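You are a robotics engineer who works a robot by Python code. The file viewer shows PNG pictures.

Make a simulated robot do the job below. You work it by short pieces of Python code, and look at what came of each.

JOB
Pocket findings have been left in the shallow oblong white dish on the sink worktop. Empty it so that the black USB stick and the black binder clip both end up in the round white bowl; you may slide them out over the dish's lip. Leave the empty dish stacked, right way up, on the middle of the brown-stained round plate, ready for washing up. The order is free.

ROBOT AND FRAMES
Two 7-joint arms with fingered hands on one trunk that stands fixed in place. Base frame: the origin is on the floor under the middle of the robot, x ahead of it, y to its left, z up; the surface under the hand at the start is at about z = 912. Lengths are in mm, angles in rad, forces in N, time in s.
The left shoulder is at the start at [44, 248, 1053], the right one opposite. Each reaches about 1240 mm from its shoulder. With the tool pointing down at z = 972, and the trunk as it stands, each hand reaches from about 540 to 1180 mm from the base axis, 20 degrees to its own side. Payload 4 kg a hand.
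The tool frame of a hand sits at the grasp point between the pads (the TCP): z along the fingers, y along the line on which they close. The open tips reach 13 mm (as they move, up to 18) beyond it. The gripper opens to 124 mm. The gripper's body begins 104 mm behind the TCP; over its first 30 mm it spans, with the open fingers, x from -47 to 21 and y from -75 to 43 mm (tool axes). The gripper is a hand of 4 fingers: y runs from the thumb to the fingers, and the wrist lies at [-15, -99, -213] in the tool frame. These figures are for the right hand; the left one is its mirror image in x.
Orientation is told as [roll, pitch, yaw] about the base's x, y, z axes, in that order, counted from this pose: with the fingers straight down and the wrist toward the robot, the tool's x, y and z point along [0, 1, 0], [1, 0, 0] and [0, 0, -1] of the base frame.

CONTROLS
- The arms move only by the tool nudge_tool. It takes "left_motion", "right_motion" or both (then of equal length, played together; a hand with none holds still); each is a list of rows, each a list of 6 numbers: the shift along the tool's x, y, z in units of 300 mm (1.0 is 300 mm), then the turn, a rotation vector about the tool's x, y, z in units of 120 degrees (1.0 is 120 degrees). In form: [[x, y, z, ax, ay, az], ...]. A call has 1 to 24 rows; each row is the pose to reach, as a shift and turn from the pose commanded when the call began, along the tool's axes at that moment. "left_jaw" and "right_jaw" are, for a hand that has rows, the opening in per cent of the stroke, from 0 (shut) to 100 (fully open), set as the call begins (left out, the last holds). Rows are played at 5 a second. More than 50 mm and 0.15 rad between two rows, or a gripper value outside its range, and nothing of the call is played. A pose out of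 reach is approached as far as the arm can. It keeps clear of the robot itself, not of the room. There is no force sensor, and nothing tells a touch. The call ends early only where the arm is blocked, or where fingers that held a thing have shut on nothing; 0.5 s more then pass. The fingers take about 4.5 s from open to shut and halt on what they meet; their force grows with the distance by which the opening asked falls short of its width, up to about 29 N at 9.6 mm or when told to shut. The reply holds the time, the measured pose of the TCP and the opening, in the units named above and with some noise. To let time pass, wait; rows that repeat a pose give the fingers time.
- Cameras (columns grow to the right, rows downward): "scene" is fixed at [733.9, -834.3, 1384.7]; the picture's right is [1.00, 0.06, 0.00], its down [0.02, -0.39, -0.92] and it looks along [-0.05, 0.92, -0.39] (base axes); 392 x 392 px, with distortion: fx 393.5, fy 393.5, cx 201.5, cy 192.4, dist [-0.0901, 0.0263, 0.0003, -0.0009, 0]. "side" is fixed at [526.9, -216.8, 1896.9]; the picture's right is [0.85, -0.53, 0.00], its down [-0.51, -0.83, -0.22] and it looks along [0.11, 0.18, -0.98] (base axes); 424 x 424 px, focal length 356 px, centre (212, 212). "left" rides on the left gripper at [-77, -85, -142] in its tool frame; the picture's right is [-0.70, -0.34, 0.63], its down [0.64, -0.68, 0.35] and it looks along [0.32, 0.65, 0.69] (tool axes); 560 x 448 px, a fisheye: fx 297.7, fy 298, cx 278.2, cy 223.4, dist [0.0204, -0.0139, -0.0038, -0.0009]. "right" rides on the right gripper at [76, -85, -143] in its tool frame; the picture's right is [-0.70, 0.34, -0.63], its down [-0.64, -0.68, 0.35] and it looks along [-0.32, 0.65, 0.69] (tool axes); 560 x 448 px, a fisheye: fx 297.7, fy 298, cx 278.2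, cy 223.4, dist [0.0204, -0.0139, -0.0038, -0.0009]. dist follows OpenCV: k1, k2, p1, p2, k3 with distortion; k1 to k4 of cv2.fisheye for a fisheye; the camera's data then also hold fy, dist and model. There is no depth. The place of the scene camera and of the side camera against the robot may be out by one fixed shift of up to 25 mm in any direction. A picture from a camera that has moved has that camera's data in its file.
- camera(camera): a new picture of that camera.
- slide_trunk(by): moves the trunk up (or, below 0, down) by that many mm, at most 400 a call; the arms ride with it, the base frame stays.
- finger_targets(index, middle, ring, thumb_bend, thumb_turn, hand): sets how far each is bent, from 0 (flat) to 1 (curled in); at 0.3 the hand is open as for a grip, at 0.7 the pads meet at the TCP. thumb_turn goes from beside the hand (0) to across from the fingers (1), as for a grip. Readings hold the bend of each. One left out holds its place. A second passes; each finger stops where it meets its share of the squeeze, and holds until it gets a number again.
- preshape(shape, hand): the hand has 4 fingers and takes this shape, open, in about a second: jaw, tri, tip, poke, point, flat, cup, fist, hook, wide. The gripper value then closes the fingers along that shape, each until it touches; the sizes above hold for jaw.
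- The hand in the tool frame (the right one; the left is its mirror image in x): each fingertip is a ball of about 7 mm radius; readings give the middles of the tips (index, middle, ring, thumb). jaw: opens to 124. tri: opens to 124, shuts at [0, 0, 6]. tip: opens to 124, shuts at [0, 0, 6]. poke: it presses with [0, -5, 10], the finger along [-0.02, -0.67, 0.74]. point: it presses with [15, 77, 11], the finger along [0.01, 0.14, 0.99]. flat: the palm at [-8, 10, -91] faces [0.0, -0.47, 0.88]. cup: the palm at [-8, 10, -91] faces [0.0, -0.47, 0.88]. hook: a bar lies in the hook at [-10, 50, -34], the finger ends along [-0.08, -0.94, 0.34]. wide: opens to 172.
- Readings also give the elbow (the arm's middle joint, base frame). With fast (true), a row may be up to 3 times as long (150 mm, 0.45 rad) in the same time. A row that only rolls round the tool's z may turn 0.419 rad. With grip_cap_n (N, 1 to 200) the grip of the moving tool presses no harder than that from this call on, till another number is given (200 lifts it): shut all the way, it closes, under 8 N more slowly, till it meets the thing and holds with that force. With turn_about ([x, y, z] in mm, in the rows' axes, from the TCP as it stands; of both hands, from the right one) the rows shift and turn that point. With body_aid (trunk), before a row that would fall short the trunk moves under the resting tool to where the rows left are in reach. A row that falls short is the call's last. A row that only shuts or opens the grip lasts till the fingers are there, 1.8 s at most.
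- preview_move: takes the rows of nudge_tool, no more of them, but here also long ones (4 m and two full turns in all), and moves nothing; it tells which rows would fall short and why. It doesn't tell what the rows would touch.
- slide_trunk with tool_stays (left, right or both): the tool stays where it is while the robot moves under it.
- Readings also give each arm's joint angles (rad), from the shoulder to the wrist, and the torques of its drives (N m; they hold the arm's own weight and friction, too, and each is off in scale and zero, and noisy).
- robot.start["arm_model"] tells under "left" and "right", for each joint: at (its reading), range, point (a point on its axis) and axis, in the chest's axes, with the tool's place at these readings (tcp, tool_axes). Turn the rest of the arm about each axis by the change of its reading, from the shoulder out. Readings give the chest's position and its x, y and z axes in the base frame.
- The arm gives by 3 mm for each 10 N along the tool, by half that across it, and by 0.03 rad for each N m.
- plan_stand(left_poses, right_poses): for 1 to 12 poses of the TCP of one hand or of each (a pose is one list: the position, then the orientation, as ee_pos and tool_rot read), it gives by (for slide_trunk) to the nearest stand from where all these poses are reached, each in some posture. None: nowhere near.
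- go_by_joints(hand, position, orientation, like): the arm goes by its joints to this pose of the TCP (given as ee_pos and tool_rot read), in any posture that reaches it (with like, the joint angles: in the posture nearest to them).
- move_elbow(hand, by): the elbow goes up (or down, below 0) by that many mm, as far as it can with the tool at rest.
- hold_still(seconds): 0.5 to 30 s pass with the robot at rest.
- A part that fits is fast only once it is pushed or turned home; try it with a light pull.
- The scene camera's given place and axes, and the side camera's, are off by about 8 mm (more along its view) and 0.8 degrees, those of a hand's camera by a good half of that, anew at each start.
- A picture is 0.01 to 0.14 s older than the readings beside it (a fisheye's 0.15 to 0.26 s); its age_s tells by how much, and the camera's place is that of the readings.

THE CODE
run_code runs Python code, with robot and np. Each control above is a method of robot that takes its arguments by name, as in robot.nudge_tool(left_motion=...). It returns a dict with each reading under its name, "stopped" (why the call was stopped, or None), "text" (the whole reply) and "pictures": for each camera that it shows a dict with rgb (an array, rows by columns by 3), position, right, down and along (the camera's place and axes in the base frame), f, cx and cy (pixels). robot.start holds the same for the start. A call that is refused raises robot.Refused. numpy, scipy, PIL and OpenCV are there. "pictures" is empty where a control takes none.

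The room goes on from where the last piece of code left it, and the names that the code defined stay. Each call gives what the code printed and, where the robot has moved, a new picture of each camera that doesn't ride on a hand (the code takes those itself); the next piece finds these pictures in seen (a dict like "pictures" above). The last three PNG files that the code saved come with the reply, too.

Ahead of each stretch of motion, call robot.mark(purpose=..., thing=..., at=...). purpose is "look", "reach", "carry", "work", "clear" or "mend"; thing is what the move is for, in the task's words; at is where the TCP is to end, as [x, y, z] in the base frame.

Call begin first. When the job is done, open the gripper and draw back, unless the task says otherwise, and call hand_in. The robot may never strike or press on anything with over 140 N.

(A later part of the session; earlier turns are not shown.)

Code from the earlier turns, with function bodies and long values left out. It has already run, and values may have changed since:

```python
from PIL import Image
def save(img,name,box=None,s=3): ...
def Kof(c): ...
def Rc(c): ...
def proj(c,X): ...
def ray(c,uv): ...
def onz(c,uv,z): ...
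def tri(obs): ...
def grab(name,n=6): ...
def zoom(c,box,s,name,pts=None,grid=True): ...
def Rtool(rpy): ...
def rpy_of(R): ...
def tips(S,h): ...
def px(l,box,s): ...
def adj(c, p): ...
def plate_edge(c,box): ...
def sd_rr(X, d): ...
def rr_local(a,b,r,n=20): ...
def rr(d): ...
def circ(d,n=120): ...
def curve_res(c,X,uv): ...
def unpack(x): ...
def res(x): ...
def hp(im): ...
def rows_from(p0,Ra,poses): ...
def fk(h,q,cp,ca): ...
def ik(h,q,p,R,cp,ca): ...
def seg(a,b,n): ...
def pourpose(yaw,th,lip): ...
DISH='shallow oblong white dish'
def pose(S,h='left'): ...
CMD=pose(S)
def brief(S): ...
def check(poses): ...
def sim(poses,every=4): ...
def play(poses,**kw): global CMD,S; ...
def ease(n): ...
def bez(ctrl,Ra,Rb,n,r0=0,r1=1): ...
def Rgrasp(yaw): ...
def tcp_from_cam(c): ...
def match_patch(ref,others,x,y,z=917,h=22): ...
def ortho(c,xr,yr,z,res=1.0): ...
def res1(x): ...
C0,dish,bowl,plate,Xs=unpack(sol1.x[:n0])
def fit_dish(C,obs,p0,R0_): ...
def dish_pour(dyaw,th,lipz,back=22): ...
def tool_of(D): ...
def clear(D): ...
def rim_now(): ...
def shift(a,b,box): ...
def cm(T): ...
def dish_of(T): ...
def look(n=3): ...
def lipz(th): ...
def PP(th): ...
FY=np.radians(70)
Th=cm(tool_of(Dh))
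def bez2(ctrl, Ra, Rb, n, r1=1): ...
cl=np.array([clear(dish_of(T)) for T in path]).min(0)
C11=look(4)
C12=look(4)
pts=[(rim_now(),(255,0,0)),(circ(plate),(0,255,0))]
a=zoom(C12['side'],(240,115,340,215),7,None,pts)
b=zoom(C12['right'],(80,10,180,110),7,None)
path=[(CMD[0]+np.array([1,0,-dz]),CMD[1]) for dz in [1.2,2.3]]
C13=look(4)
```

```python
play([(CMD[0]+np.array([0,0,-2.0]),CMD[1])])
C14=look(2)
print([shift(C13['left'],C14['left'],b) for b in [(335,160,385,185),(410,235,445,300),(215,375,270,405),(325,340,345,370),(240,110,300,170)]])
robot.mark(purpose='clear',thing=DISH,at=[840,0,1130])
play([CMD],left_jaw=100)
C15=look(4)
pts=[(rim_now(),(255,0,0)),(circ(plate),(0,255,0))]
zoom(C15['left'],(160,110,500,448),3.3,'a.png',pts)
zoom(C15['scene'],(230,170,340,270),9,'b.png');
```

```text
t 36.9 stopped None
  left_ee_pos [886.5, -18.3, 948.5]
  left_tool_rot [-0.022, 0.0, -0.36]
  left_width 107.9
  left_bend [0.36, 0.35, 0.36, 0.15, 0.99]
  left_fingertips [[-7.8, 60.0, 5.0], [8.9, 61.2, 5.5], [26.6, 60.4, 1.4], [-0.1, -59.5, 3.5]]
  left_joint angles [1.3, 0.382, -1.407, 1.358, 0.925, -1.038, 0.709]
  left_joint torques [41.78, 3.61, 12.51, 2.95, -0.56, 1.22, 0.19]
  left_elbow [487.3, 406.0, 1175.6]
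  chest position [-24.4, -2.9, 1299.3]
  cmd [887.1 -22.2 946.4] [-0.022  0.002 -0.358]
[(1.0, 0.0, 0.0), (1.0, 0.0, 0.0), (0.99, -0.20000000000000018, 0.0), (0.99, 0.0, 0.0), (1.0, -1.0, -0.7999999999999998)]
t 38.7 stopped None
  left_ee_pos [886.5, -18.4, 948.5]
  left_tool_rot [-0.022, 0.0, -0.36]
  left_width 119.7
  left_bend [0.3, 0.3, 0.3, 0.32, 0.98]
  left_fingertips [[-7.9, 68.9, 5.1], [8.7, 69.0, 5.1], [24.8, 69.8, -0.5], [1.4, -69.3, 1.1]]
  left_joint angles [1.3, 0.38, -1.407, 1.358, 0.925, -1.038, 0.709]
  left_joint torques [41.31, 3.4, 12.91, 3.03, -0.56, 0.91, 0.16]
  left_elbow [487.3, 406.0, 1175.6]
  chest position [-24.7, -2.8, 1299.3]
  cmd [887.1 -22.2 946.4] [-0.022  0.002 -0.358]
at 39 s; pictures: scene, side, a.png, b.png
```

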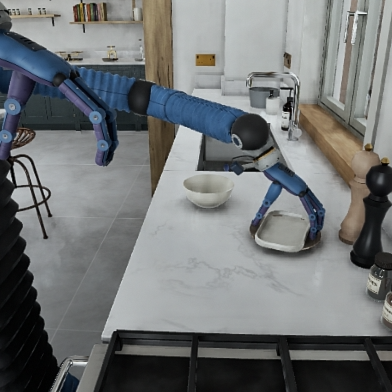

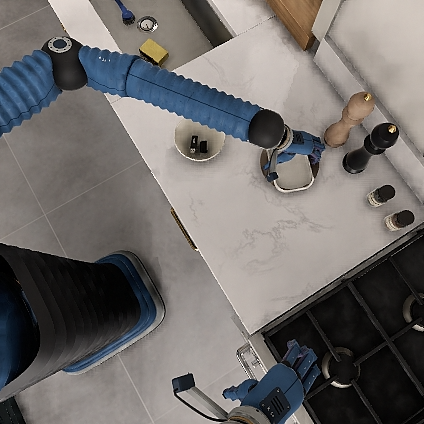

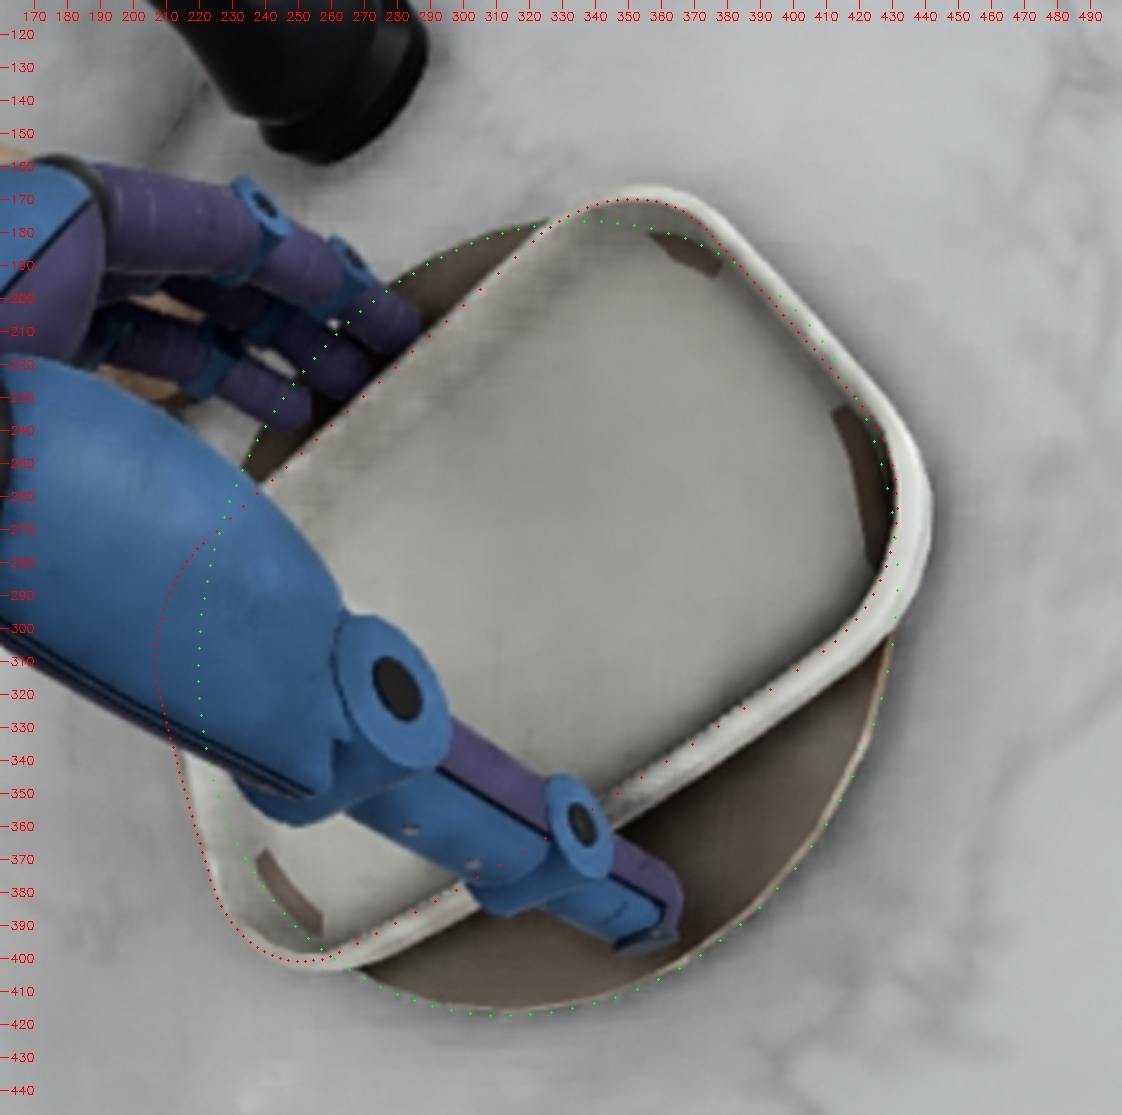

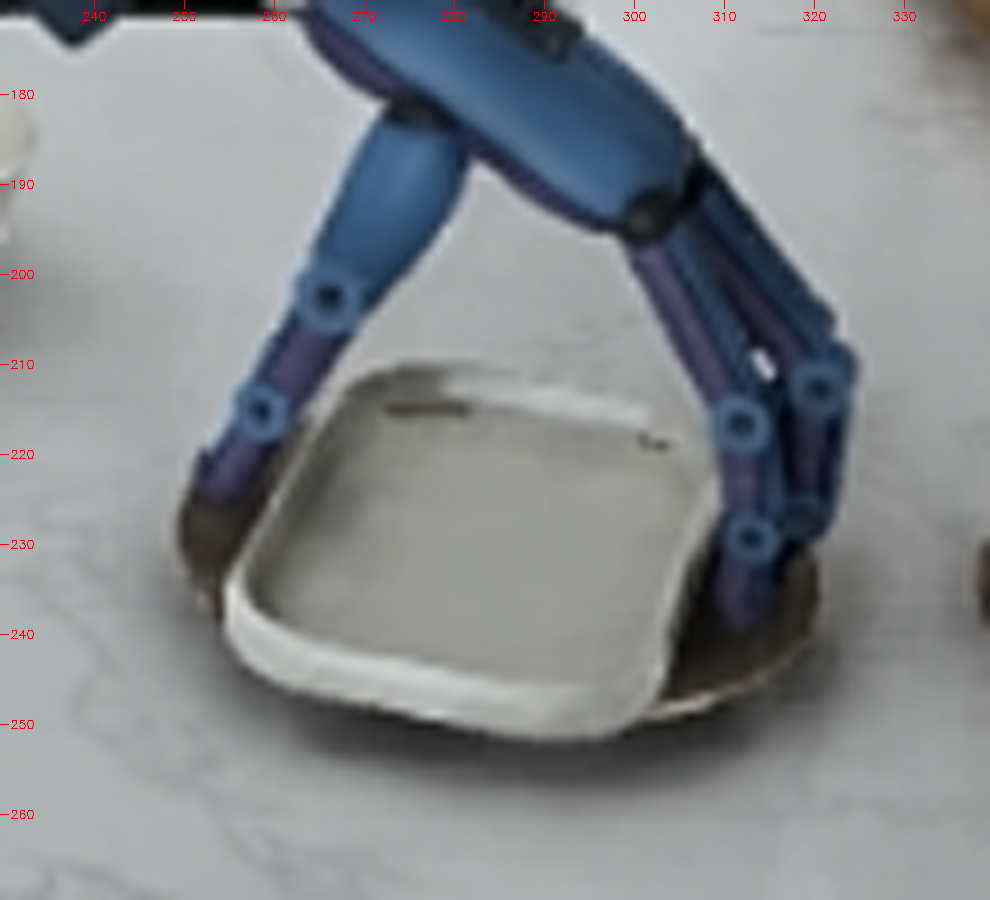

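```python
pe=np.array([820,0,1140.])
robot.mark(purpose='clear',thing=DISH,at=[820,0,1140])
path=bez([CMD[0],CMD[0]+[0,0,70],CMD[0]+[0,0,130],pe],CMD[1],CMD[1],11); print(check(path))
play(path)
C16=look(4)
Df=np.r_[plate[0],plate[1],946.5,FY,dish[4:7]]
pts=[(rr(Df),(255,0,0)),(circ(plate),(0,255,0)),(circ(bowl),(0,255,0))]
zoom(C16['left'],(0,0,560,448),2.2,'a.png',pts,grid=False)
zoom(C16['scene'],(170,135,392,345),5,'b.png',pts)
zoom(C16['side'],(160,80,424,260),5,'c.png',pts);
```

```text
[np.float64(29.12061414454406), 0]
t 41.4 stopped None
  left_ee_pos [818.9, 3.2, 1141.9]
  left_tool_rot [-0.022, 0.0, -0.36]
  left_width 119.7
  left_bend [0.3, 0.3, 0.3, 0.32, 0.98]
  left_fingertips [[-7.9, 68.9, 5.1], [8.7, 69.0, 5.1], [24.8, 69.8, -0.5], [1.4, -69.3, 1.1]]
  left_joint angles [1.468, 0.49, -1.311, 1.616, 1.059, -1.288, 0.768]
  left_joint torques [37.41, 2.04, 12.74, 3.1, -0.3, 1.01, 0.23]
  left_elbow [483.7, 460.8, 1260.3]
  chest position [-24.9, -2.4, 1300.0]
  cmd [ 820.    0. 1140.] [-0.022  0.002 -0.358]
at 41 s; pictures: scene, side, a.png, b.png, c.png
```

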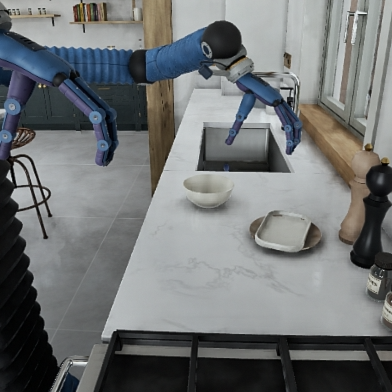

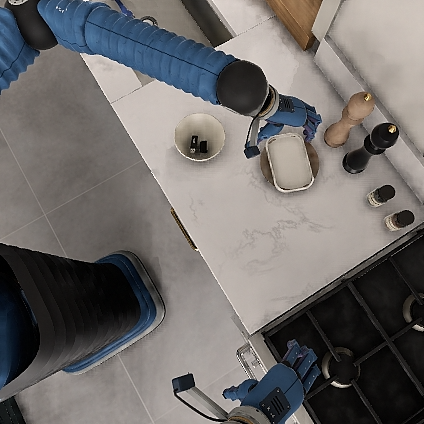

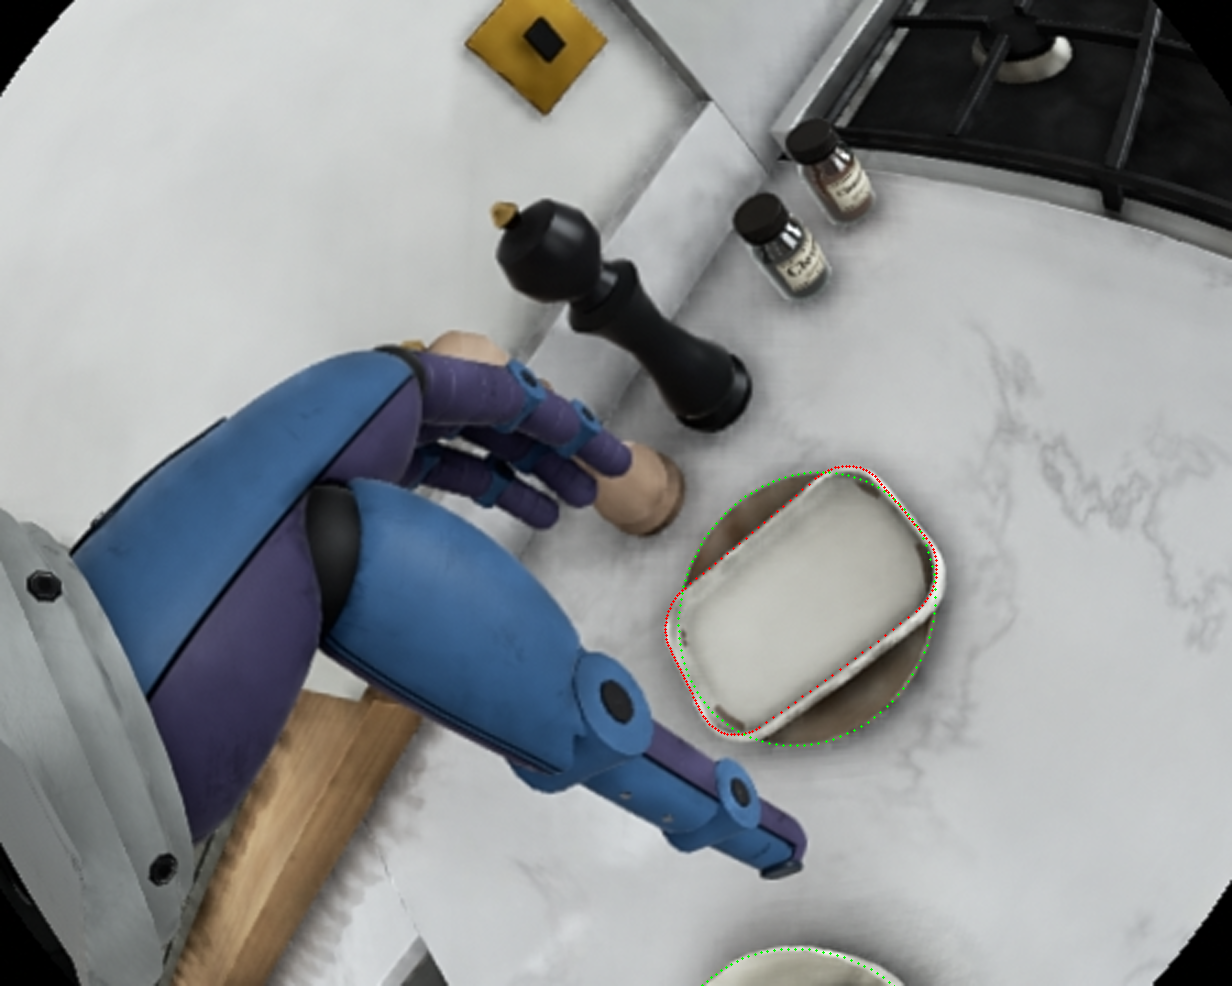

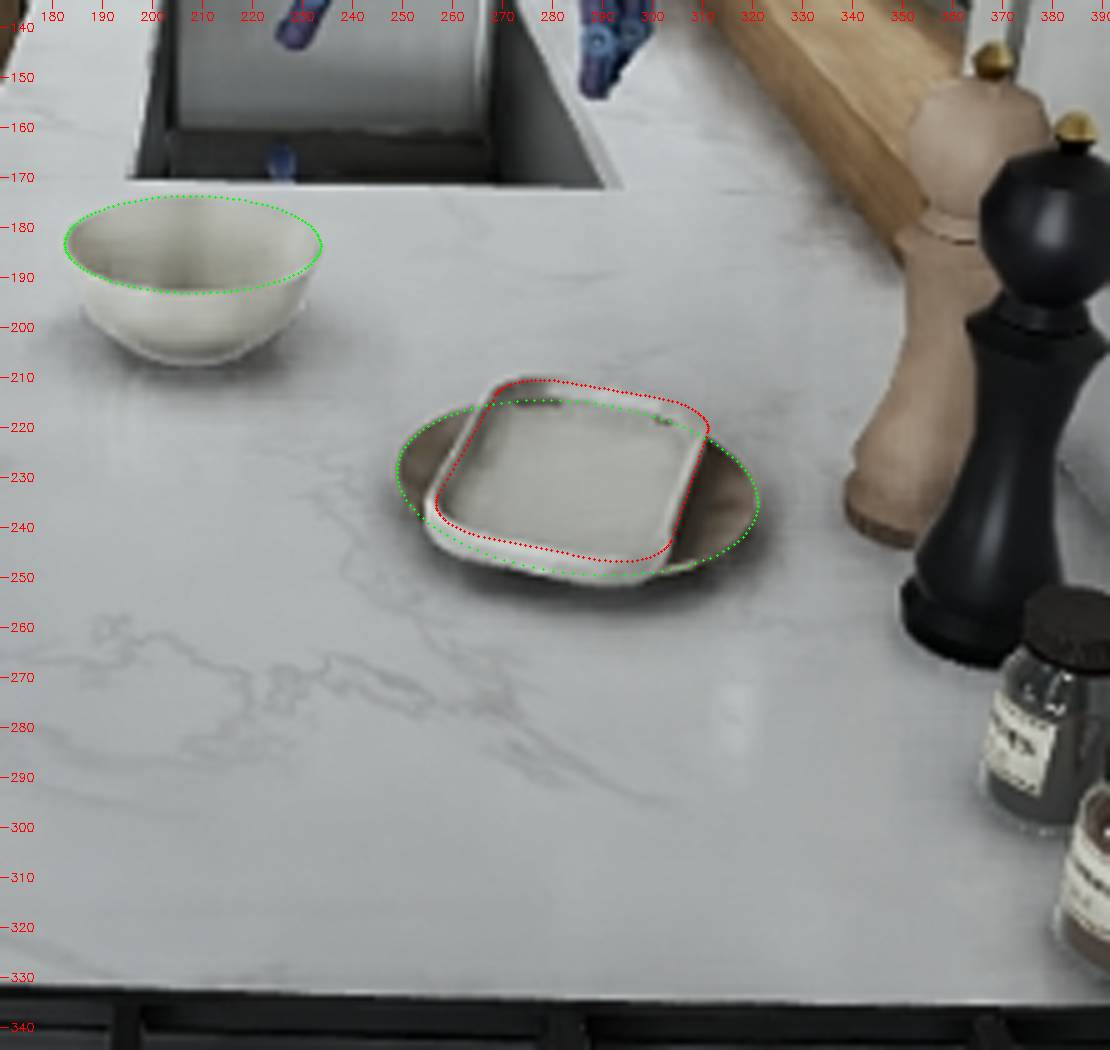

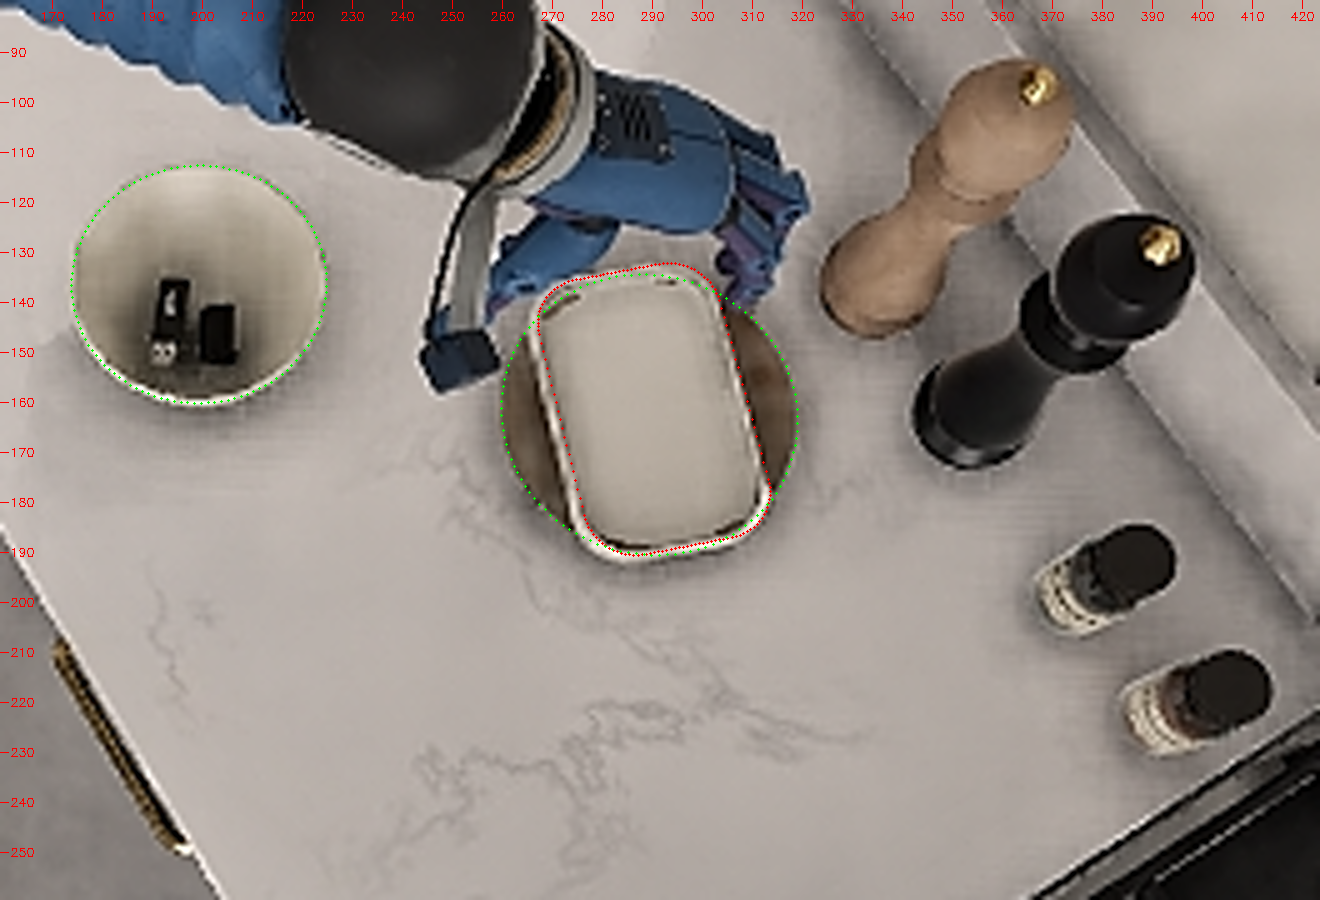

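Request:
hand_in()

```text
Handed in.
```

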